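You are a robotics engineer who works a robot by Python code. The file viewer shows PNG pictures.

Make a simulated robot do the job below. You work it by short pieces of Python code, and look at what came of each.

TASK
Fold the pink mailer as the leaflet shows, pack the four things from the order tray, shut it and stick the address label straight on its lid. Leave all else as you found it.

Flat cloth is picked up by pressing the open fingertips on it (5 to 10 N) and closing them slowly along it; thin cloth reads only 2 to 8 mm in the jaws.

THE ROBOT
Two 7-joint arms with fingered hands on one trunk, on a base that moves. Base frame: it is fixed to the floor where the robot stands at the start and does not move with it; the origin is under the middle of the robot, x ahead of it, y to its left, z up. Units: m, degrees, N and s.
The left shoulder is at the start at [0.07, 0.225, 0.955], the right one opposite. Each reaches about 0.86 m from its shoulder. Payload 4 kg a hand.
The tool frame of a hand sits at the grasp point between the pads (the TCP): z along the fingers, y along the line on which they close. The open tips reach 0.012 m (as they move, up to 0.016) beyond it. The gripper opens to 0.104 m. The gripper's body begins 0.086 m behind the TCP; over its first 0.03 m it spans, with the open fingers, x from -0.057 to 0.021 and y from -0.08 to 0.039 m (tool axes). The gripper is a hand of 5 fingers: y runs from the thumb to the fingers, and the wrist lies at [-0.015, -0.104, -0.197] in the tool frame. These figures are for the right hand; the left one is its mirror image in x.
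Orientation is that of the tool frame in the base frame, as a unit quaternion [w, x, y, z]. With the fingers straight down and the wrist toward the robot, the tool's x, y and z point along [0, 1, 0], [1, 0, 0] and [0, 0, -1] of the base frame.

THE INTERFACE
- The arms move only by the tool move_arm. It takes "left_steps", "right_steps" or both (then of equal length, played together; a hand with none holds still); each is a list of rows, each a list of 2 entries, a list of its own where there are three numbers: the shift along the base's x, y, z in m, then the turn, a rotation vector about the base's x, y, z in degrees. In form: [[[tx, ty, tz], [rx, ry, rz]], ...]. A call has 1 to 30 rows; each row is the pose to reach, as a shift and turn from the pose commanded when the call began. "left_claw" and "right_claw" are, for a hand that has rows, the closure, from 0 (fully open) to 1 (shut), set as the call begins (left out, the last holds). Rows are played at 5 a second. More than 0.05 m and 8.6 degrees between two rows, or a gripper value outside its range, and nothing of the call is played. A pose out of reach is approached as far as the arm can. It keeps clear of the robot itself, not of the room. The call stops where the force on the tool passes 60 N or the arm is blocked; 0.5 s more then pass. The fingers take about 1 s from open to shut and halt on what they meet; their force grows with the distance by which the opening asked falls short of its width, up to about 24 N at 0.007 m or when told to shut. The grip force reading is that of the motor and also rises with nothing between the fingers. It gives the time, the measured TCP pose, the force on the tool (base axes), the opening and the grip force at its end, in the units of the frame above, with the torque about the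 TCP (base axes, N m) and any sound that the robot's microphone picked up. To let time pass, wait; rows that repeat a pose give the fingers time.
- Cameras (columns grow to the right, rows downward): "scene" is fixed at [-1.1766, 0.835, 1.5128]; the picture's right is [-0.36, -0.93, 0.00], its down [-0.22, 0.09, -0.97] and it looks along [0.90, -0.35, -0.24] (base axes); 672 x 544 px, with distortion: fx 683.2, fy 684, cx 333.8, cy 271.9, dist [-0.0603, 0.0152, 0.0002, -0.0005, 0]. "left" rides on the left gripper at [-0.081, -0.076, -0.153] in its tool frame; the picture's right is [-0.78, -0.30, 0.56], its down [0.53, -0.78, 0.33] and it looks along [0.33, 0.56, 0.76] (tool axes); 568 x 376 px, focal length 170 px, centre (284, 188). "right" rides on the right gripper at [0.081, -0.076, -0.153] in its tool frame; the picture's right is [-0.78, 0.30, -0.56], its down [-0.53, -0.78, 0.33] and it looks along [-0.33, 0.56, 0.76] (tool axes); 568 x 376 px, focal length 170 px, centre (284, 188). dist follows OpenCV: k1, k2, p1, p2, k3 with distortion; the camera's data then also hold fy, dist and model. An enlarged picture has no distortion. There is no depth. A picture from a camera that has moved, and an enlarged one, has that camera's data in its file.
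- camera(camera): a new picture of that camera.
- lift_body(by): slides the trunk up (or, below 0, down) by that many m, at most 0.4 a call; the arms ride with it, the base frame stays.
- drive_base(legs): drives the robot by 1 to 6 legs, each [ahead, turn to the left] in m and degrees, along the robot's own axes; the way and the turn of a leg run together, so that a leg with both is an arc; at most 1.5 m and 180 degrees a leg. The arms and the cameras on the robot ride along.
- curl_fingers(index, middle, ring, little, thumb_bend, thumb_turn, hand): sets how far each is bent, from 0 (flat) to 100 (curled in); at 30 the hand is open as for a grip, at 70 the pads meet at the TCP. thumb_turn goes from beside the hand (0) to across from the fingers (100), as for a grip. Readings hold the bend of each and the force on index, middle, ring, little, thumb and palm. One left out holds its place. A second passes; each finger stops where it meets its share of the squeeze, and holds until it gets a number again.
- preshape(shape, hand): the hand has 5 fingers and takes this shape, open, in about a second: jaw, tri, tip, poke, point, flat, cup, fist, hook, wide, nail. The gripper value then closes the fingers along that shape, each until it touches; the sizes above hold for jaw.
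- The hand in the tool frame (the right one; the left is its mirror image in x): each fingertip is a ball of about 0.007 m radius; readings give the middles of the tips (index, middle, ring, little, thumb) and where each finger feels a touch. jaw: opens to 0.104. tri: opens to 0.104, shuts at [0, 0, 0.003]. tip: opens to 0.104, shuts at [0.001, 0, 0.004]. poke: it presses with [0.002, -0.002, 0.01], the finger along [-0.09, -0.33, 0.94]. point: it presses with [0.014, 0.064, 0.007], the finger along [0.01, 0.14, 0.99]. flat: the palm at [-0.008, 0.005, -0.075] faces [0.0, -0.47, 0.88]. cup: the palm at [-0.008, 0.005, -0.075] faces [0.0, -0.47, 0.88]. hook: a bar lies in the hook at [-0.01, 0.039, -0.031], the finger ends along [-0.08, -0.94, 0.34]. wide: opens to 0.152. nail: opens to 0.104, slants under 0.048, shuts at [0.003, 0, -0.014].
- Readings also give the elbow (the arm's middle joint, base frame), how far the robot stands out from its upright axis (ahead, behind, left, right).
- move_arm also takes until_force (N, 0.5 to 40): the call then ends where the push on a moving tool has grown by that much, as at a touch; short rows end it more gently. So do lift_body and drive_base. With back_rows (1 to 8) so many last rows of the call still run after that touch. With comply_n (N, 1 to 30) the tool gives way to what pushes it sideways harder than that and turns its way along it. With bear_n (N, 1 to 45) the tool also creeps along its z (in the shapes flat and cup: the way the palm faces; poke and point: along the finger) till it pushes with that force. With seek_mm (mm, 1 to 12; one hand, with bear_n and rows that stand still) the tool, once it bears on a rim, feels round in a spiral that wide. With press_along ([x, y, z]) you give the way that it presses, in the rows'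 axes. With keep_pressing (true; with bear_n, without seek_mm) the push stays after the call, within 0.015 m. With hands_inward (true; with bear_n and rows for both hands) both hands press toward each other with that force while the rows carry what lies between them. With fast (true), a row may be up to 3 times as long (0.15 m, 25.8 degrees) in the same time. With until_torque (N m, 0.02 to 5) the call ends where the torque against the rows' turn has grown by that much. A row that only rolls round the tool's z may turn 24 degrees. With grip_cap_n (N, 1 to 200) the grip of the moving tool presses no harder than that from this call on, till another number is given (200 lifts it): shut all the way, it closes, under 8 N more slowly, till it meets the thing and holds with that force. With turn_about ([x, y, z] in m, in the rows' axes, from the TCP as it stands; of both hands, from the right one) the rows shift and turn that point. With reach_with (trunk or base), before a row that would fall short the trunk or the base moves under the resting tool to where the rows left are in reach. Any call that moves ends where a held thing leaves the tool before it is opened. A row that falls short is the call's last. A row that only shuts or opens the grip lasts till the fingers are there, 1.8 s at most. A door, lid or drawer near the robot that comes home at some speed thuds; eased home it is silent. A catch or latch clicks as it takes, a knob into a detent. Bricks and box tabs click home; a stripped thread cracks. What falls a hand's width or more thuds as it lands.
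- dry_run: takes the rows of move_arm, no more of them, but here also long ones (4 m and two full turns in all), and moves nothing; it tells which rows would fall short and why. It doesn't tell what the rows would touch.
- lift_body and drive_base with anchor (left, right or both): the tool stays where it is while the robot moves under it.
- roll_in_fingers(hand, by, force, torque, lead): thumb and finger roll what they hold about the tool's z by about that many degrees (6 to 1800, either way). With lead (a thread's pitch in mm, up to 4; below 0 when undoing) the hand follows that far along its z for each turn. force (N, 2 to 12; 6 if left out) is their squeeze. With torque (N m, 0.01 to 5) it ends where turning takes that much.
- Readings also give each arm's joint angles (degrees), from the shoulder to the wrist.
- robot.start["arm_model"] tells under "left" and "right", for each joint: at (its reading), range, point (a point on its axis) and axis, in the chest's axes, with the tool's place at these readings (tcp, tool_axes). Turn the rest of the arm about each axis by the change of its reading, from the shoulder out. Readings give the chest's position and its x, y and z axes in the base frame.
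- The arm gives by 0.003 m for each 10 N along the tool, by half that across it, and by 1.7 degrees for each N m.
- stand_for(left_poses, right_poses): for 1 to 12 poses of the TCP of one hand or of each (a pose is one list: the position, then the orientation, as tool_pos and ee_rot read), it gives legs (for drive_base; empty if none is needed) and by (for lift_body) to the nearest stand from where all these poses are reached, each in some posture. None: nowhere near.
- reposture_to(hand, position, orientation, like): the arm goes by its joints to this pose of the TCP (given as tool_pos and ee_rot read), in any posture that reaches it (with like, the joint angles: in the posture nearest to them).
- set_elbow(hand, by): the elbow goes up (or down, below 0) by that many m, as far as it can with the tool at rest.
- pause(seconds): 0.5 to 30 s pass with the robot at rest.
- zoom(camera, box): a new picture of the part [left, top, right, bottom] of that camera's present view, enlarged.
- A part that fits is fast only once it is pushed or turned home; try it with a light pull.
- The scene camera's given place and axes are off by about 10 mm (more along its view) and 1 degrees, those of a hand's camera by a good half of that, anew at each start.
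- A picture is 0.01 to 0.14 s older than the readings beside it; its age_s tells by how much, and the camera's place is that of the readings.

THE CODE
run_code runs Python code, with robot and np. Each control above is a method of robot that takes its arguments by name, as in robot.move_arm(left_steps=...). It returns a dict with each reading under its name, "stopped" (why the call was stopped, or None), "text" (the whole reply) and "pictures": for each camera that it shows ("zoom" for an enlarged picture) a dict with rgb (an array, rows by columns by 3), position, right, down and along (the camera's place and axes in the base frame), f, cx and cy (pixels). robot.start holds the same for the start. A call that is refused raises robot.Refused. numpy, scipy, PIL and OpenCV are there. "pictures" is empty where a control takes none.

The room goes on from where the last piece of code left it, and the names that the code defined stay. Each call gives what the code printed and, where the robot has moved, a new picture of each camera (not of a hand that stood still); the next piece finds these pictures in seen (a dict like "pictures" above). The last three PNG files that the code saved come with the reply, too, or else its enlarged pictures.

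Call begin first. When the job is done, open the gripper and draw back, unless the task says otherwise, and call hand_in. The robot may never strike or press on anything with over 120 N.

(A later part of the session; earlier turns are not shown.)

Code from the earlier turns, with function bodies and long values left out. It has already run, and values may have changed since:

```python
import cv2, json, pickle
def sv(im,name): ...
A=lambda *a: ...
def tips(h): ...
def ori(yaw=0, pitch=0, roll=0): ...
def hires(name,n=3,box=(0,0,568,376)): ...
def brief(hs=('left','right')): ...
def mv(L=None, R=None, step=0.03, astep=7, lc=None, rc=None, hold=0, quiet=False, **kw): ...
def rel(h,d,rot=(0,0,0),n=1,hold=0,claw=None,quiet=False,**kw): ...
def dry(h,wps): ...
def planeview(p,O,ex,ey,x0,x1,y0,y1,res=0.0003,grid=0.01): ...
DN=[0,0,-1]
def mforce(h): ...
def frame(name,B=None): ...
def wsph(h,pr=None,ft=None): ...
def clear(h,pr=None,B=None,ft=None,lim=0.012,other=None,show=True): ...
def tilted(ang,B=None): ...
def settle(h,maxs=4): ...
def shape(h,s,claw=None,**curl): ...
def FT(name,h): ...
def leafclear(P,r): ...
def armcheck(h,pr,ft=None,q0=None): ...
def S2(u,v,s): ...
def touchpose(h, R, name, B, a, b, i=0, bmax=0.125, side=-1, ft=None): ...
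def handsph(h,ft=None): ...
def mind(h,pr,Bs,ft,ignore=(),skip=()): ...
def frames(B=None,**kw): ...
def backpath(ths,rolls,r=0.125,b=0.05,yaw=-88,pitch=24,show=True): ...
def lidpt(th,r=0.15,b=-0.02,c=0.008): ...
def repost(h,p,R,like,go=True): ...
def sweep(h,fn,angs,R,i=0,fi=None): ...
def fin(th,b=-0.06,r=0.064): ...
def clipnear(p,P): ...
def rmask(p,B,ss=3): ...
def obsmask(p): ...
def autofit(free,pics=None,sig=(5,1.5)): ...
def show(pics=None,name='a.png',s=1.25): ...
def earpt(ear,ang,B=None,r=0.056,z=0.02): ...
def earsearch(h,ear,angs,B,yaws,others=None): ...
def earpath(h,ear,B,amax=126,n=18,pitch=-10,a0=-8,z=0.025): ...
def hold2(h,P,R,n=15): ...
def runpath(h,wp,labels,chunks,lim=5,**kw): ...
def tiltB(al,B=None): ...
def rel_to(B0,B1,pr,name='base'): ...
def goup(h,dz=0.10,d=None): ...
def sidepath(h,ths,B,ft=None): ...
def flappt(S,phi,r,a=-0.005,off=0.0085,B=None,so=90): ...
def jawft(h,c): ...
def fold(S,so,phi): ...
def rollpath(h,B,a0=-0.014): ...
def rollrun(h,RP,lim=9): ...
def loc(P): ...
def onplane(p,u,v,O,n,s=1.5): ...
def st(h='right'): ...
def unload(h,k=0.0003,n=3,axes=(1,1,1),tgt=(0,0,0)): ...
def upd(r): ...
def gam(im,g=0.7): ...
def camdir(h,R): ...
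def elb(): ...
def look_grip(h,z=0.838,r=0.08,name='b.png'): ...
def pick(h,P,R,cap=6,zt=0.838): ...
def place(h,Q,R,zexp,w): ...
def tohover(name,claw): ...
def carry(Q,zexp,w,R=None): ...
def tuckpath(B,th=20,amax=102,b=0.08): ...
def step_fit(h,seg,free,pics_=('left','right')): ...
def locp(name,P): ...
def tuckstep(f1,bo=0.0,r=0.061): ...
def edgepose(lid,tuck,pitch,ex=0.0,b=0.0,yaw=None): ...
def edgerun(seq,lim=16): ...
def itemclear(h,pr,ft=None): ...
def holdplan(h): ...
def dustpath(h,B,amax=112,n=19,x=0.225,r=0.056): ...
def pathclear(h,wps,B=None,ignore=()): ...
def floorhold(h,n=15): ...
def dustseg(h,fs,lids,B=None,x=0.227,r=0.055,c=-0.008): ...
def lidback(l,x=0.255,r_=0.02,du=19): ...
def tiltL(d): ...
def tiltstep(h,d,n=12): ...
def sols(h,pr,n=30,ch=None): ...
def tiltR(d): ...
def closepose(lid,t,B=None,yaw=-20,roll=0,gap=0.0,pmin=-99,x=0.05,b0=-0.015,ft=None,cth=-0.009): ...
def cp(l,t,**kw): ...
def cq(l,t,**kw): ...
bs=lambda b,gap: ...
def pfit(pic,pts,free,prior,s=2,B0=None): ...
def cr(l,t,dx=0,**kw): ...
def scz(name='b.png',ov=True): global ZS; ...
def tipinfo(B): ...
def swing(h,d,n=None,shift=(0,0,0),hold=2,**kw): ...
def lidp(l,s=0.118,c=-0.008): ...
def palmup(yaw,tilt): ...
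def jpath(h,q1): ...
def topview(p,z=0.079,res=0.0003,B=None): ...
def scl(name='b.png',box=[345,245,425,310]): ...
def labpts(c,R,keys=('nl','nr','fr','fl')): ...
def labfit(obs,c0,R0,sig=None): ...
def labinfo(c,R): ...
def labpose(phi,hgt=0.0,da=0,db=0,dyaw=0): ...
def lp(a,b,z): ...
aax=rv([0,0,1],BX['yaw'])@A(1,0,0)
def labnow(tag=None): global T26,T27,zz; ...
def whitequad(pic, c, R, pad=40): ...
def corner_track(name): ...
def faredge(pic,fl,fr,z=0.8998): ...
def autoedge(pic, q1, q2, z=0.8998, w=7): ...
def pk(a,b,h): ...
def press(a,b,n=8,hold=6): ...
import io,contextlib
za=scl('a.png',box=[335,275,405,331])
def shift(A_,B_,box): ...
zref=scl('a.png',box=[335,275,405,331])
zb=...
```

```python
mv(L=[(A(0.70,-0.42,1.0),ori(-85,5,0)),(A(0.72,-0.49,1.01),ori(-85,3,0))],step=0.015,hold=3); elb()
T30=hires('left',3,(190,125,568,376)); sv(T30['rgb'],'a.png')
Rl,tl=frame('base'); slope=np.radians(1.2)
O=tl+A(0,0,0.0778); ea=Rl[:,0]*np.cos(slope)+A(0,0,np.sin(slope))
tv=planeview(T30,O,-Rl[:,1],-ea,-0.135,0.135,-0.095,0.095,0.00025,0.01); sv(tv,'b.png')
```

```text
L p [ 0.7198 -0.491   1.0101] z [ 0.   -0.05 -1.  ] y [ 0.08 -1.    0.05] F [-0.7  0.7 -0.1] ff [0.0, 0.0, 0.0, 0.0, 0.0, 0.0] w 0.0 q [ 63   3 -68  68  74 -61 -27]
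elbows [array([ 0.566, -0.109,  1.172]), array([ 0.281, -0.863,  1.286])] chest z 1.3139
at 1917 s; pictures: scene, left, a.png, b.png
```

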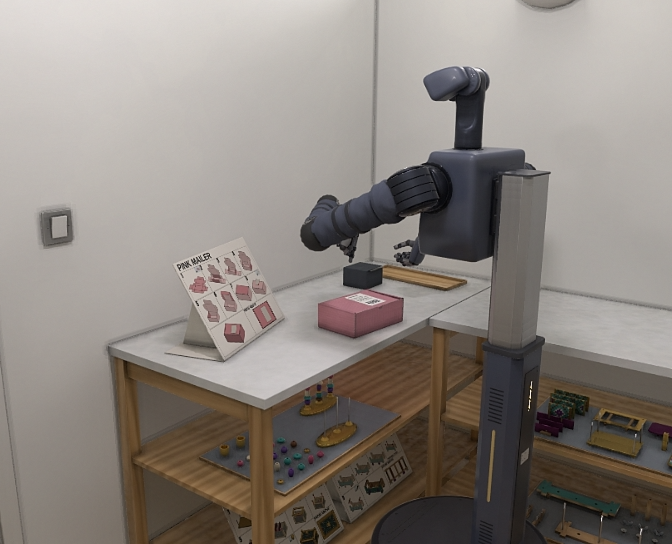

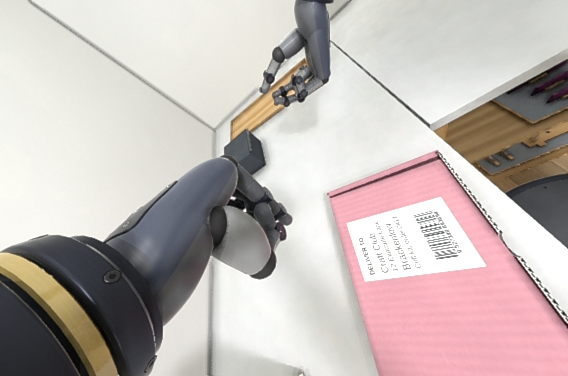

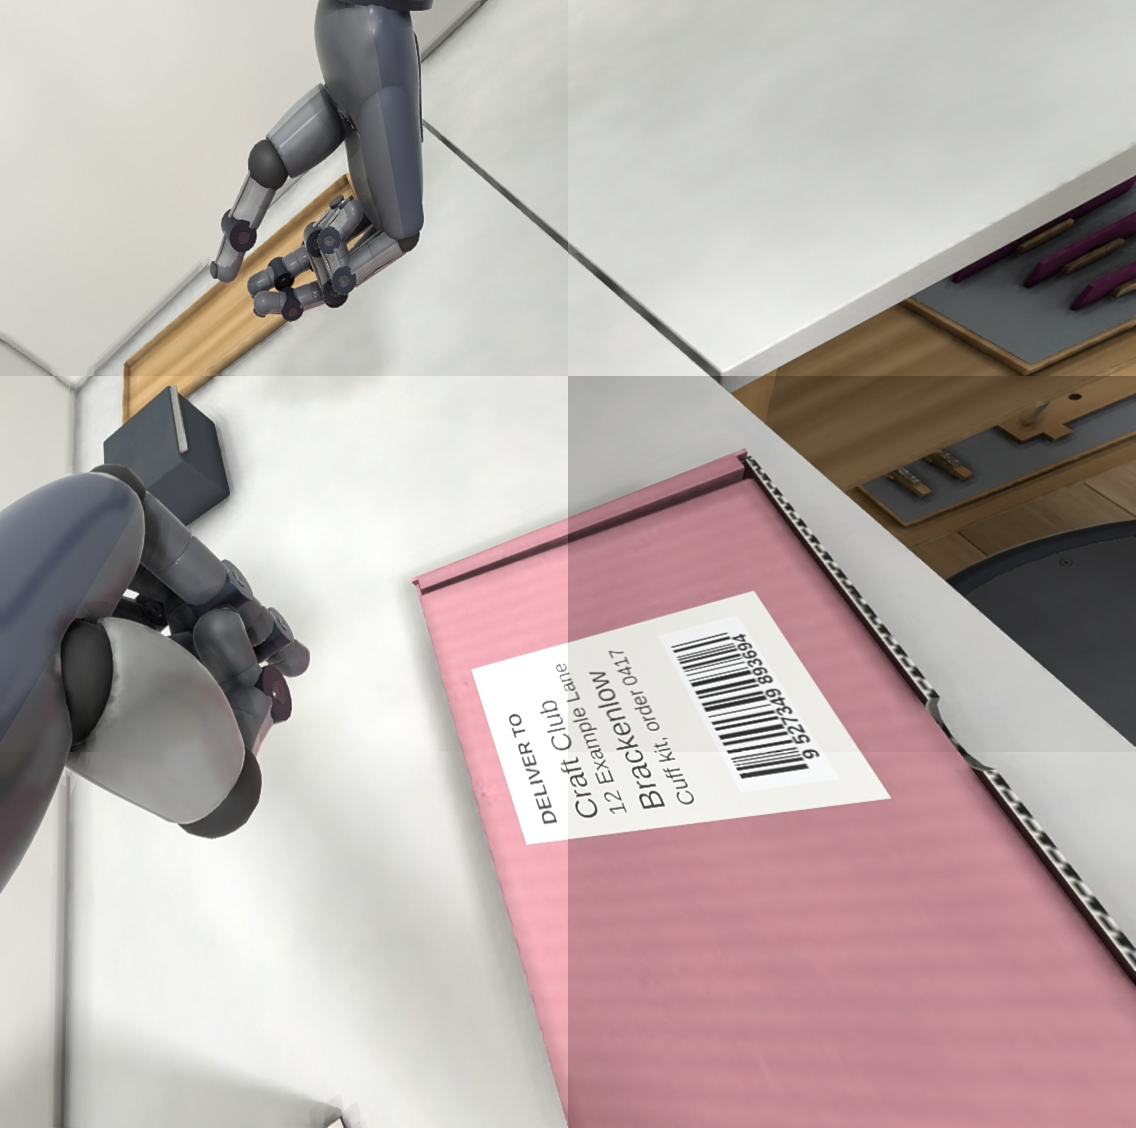

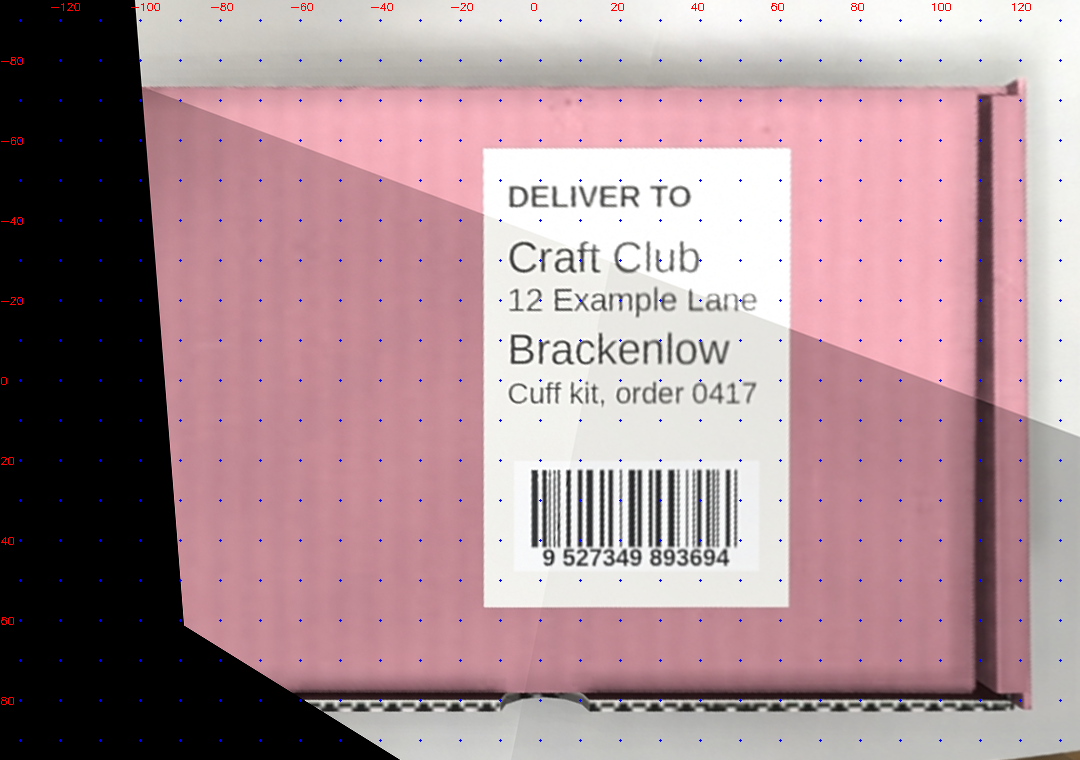

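```python
wl=[(A(0.66,-0.32,1.04),ori(-75,8,0)),(A(0.58,-0.10,1.06),ori(-60,15,0))]
wr=[(A(0.64,-0.80,1.04),palmup(-8,18))]
r=dry('left',wl); r=dry('right',wr)
mv(L=wl,step=0.02,hold=1); mv(R=wr,step=0.015,hold=1)
shape('left','jaw',claw=0.0); shape('right','jaw',claw=0.0)
r=upd(robot.pause(seconds=8)); brief(['left','right']); elb()
now=robot.camera(camera='scene')['pictures']['scene']['rgb']; st=robot.start['pictures']['scene']['rgb']
sv(np.hstack([cv2.resize(np.uint8(x[200:400,140:500]),None,fx=2.2,fy=2.2,interpolation=cv2.INTER_CUBIC) for x in (st,now)]),'a.png')
scz('b.png',ov=False)
d=np.abs(np.float32(st).mean(2)/np.float32(st).mean()-np.float32(now).mean(2)/np.float32(now).mean()); sv(np.uint8(np.clip(d*400,0,255))[...,None].repeat(3,2),'c.png')
```

```text
every row is in reach
left fingertips at the last pose, as now bent (base frame): [[0.539, 0.232, 1.057], [0.529, 0.251, 1.104], [0.532, 0.267, 1.111], [0.534, 0.281, 1.117], [0.525, 0.236, 1.098]]
every row is in reach
right fingertips at the last pose, as now bent (base frame): [[0.979, -0.326, 1.042], [0.972, -0.311, 1.039], [0.909, -0.323, 1.065], [0.9, -0.315, 1.067], [0.983, -0.313, 1.067]]
L p [ 0.58   -0.0982  1.0596] z [ 0.13 -0.22 -0.97] y [ 0.48 -0.84  0.26] F [0.2 0.6 0.6] ff [0.1, 0.0, 0.0, 0.0, 0.1, 0.0] w 0.0 q [ 30  93 -52 133 103 -23 -33]
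R p [ 0.6402 -0.7988  1.0404] z [ 0.94 -0.13 -0.31] y [-0.31  0.04 -0.95] F [ 0.6  0.1 -0.4] ff [0.0, 0.0, 0.1, 0.0, 0.0, 0.0] w 0.0133 q [  78   93 -100  120   51  -43 -131]
L p [ 0.5802 -0.1005  1.0583] z [ 0.13 -0.22 -0.97] y [ 0.48 -0.84  0.26] F [-0.4 -1.2 -0.6] ff [0.0, 0.1, 0.0, 0.1, 0.1, 0.1] w 0.1043 q [ 30  93 -52 133 103 -23 -32]
R p [ 0.6401 -0.7986  1.0405] z [ 0.94 -0.13 -0.31] y [-0.31  0.04 -0.95] F [ 0.4 -0.4 -0.4] ff [0.0, 0.0, 0.0, 0.1, 0.0, 0.1] w 0.0967 q [  78   93 -100  120   51  -43 -131]
elbows [array([0.296, 0.241, 1.319]), array([ 0.215, -0.868,  1.31 ])] chest z 1.3142
at 1943 s; pictures: scene, right, left, a.png, b.png, c.png
```

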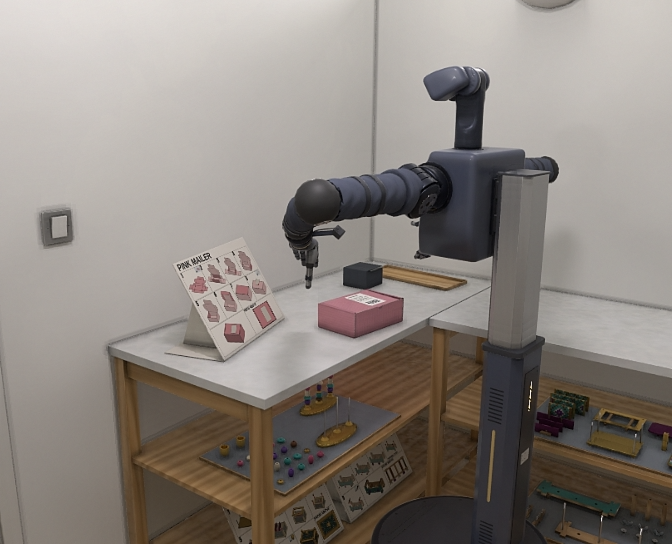

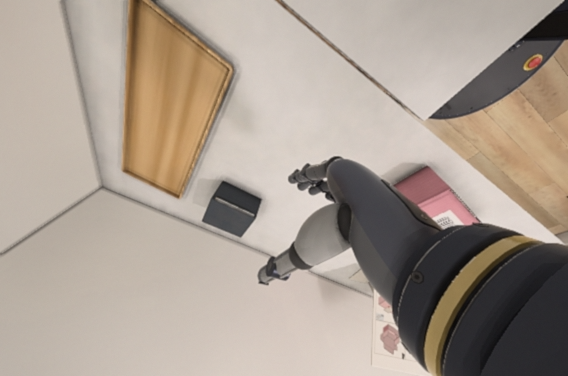

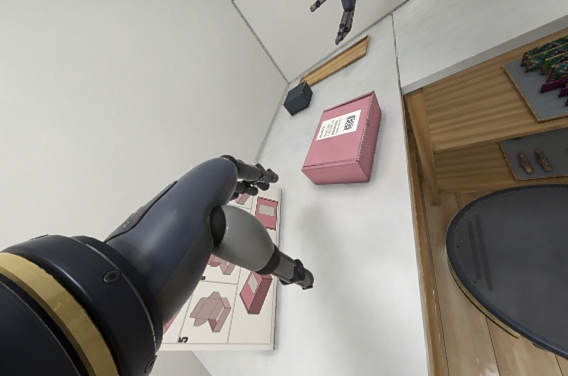

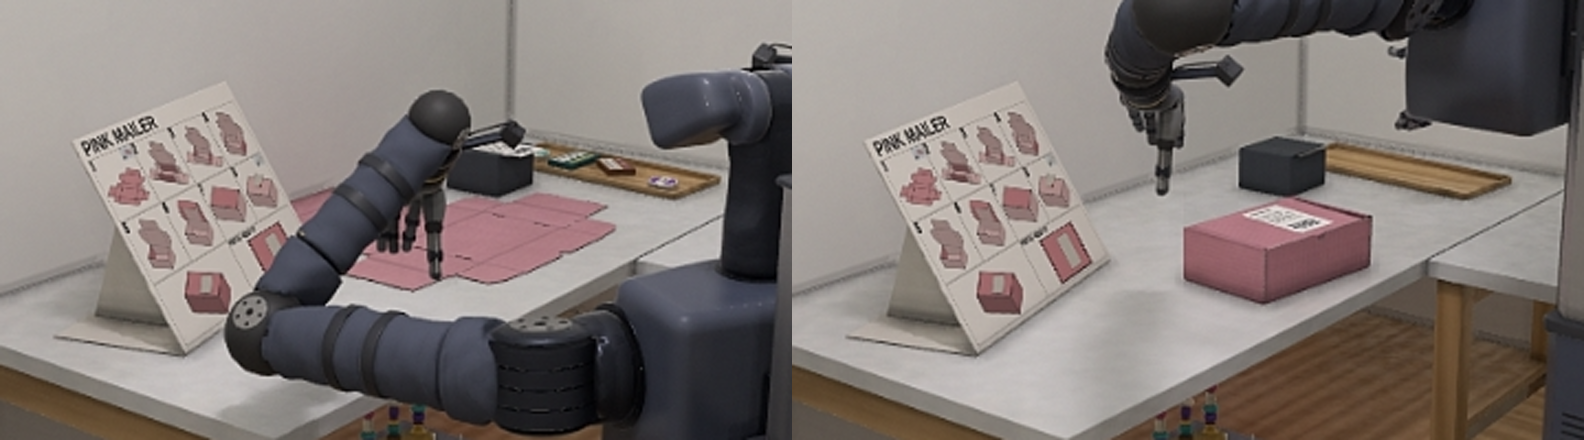

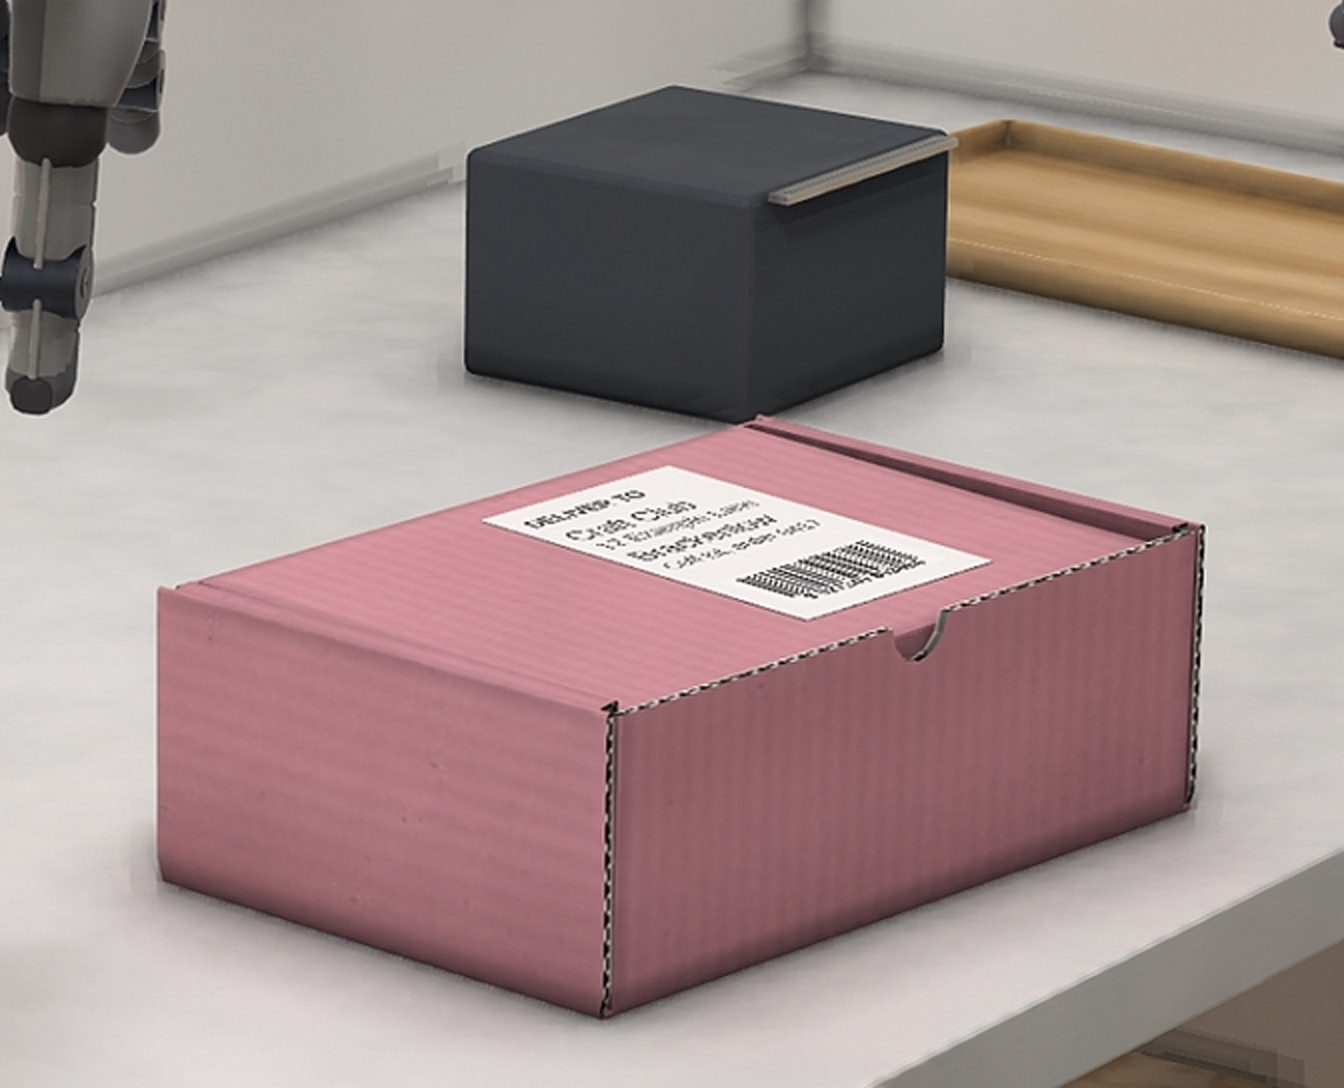

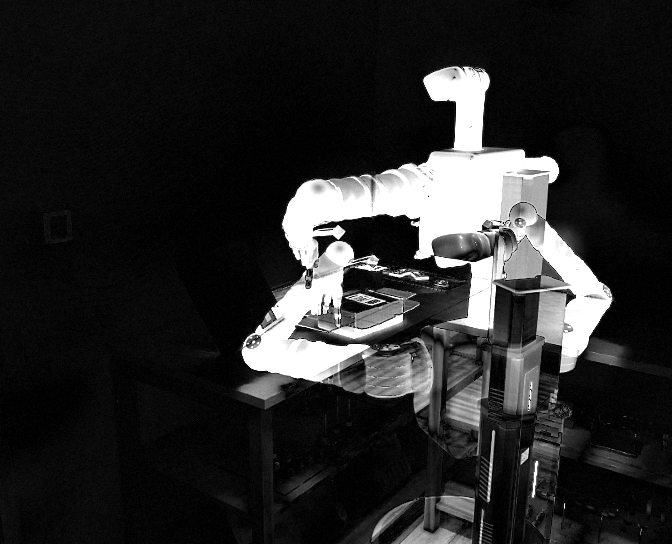

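Request:
hand_in()

```text
Handed in.
```

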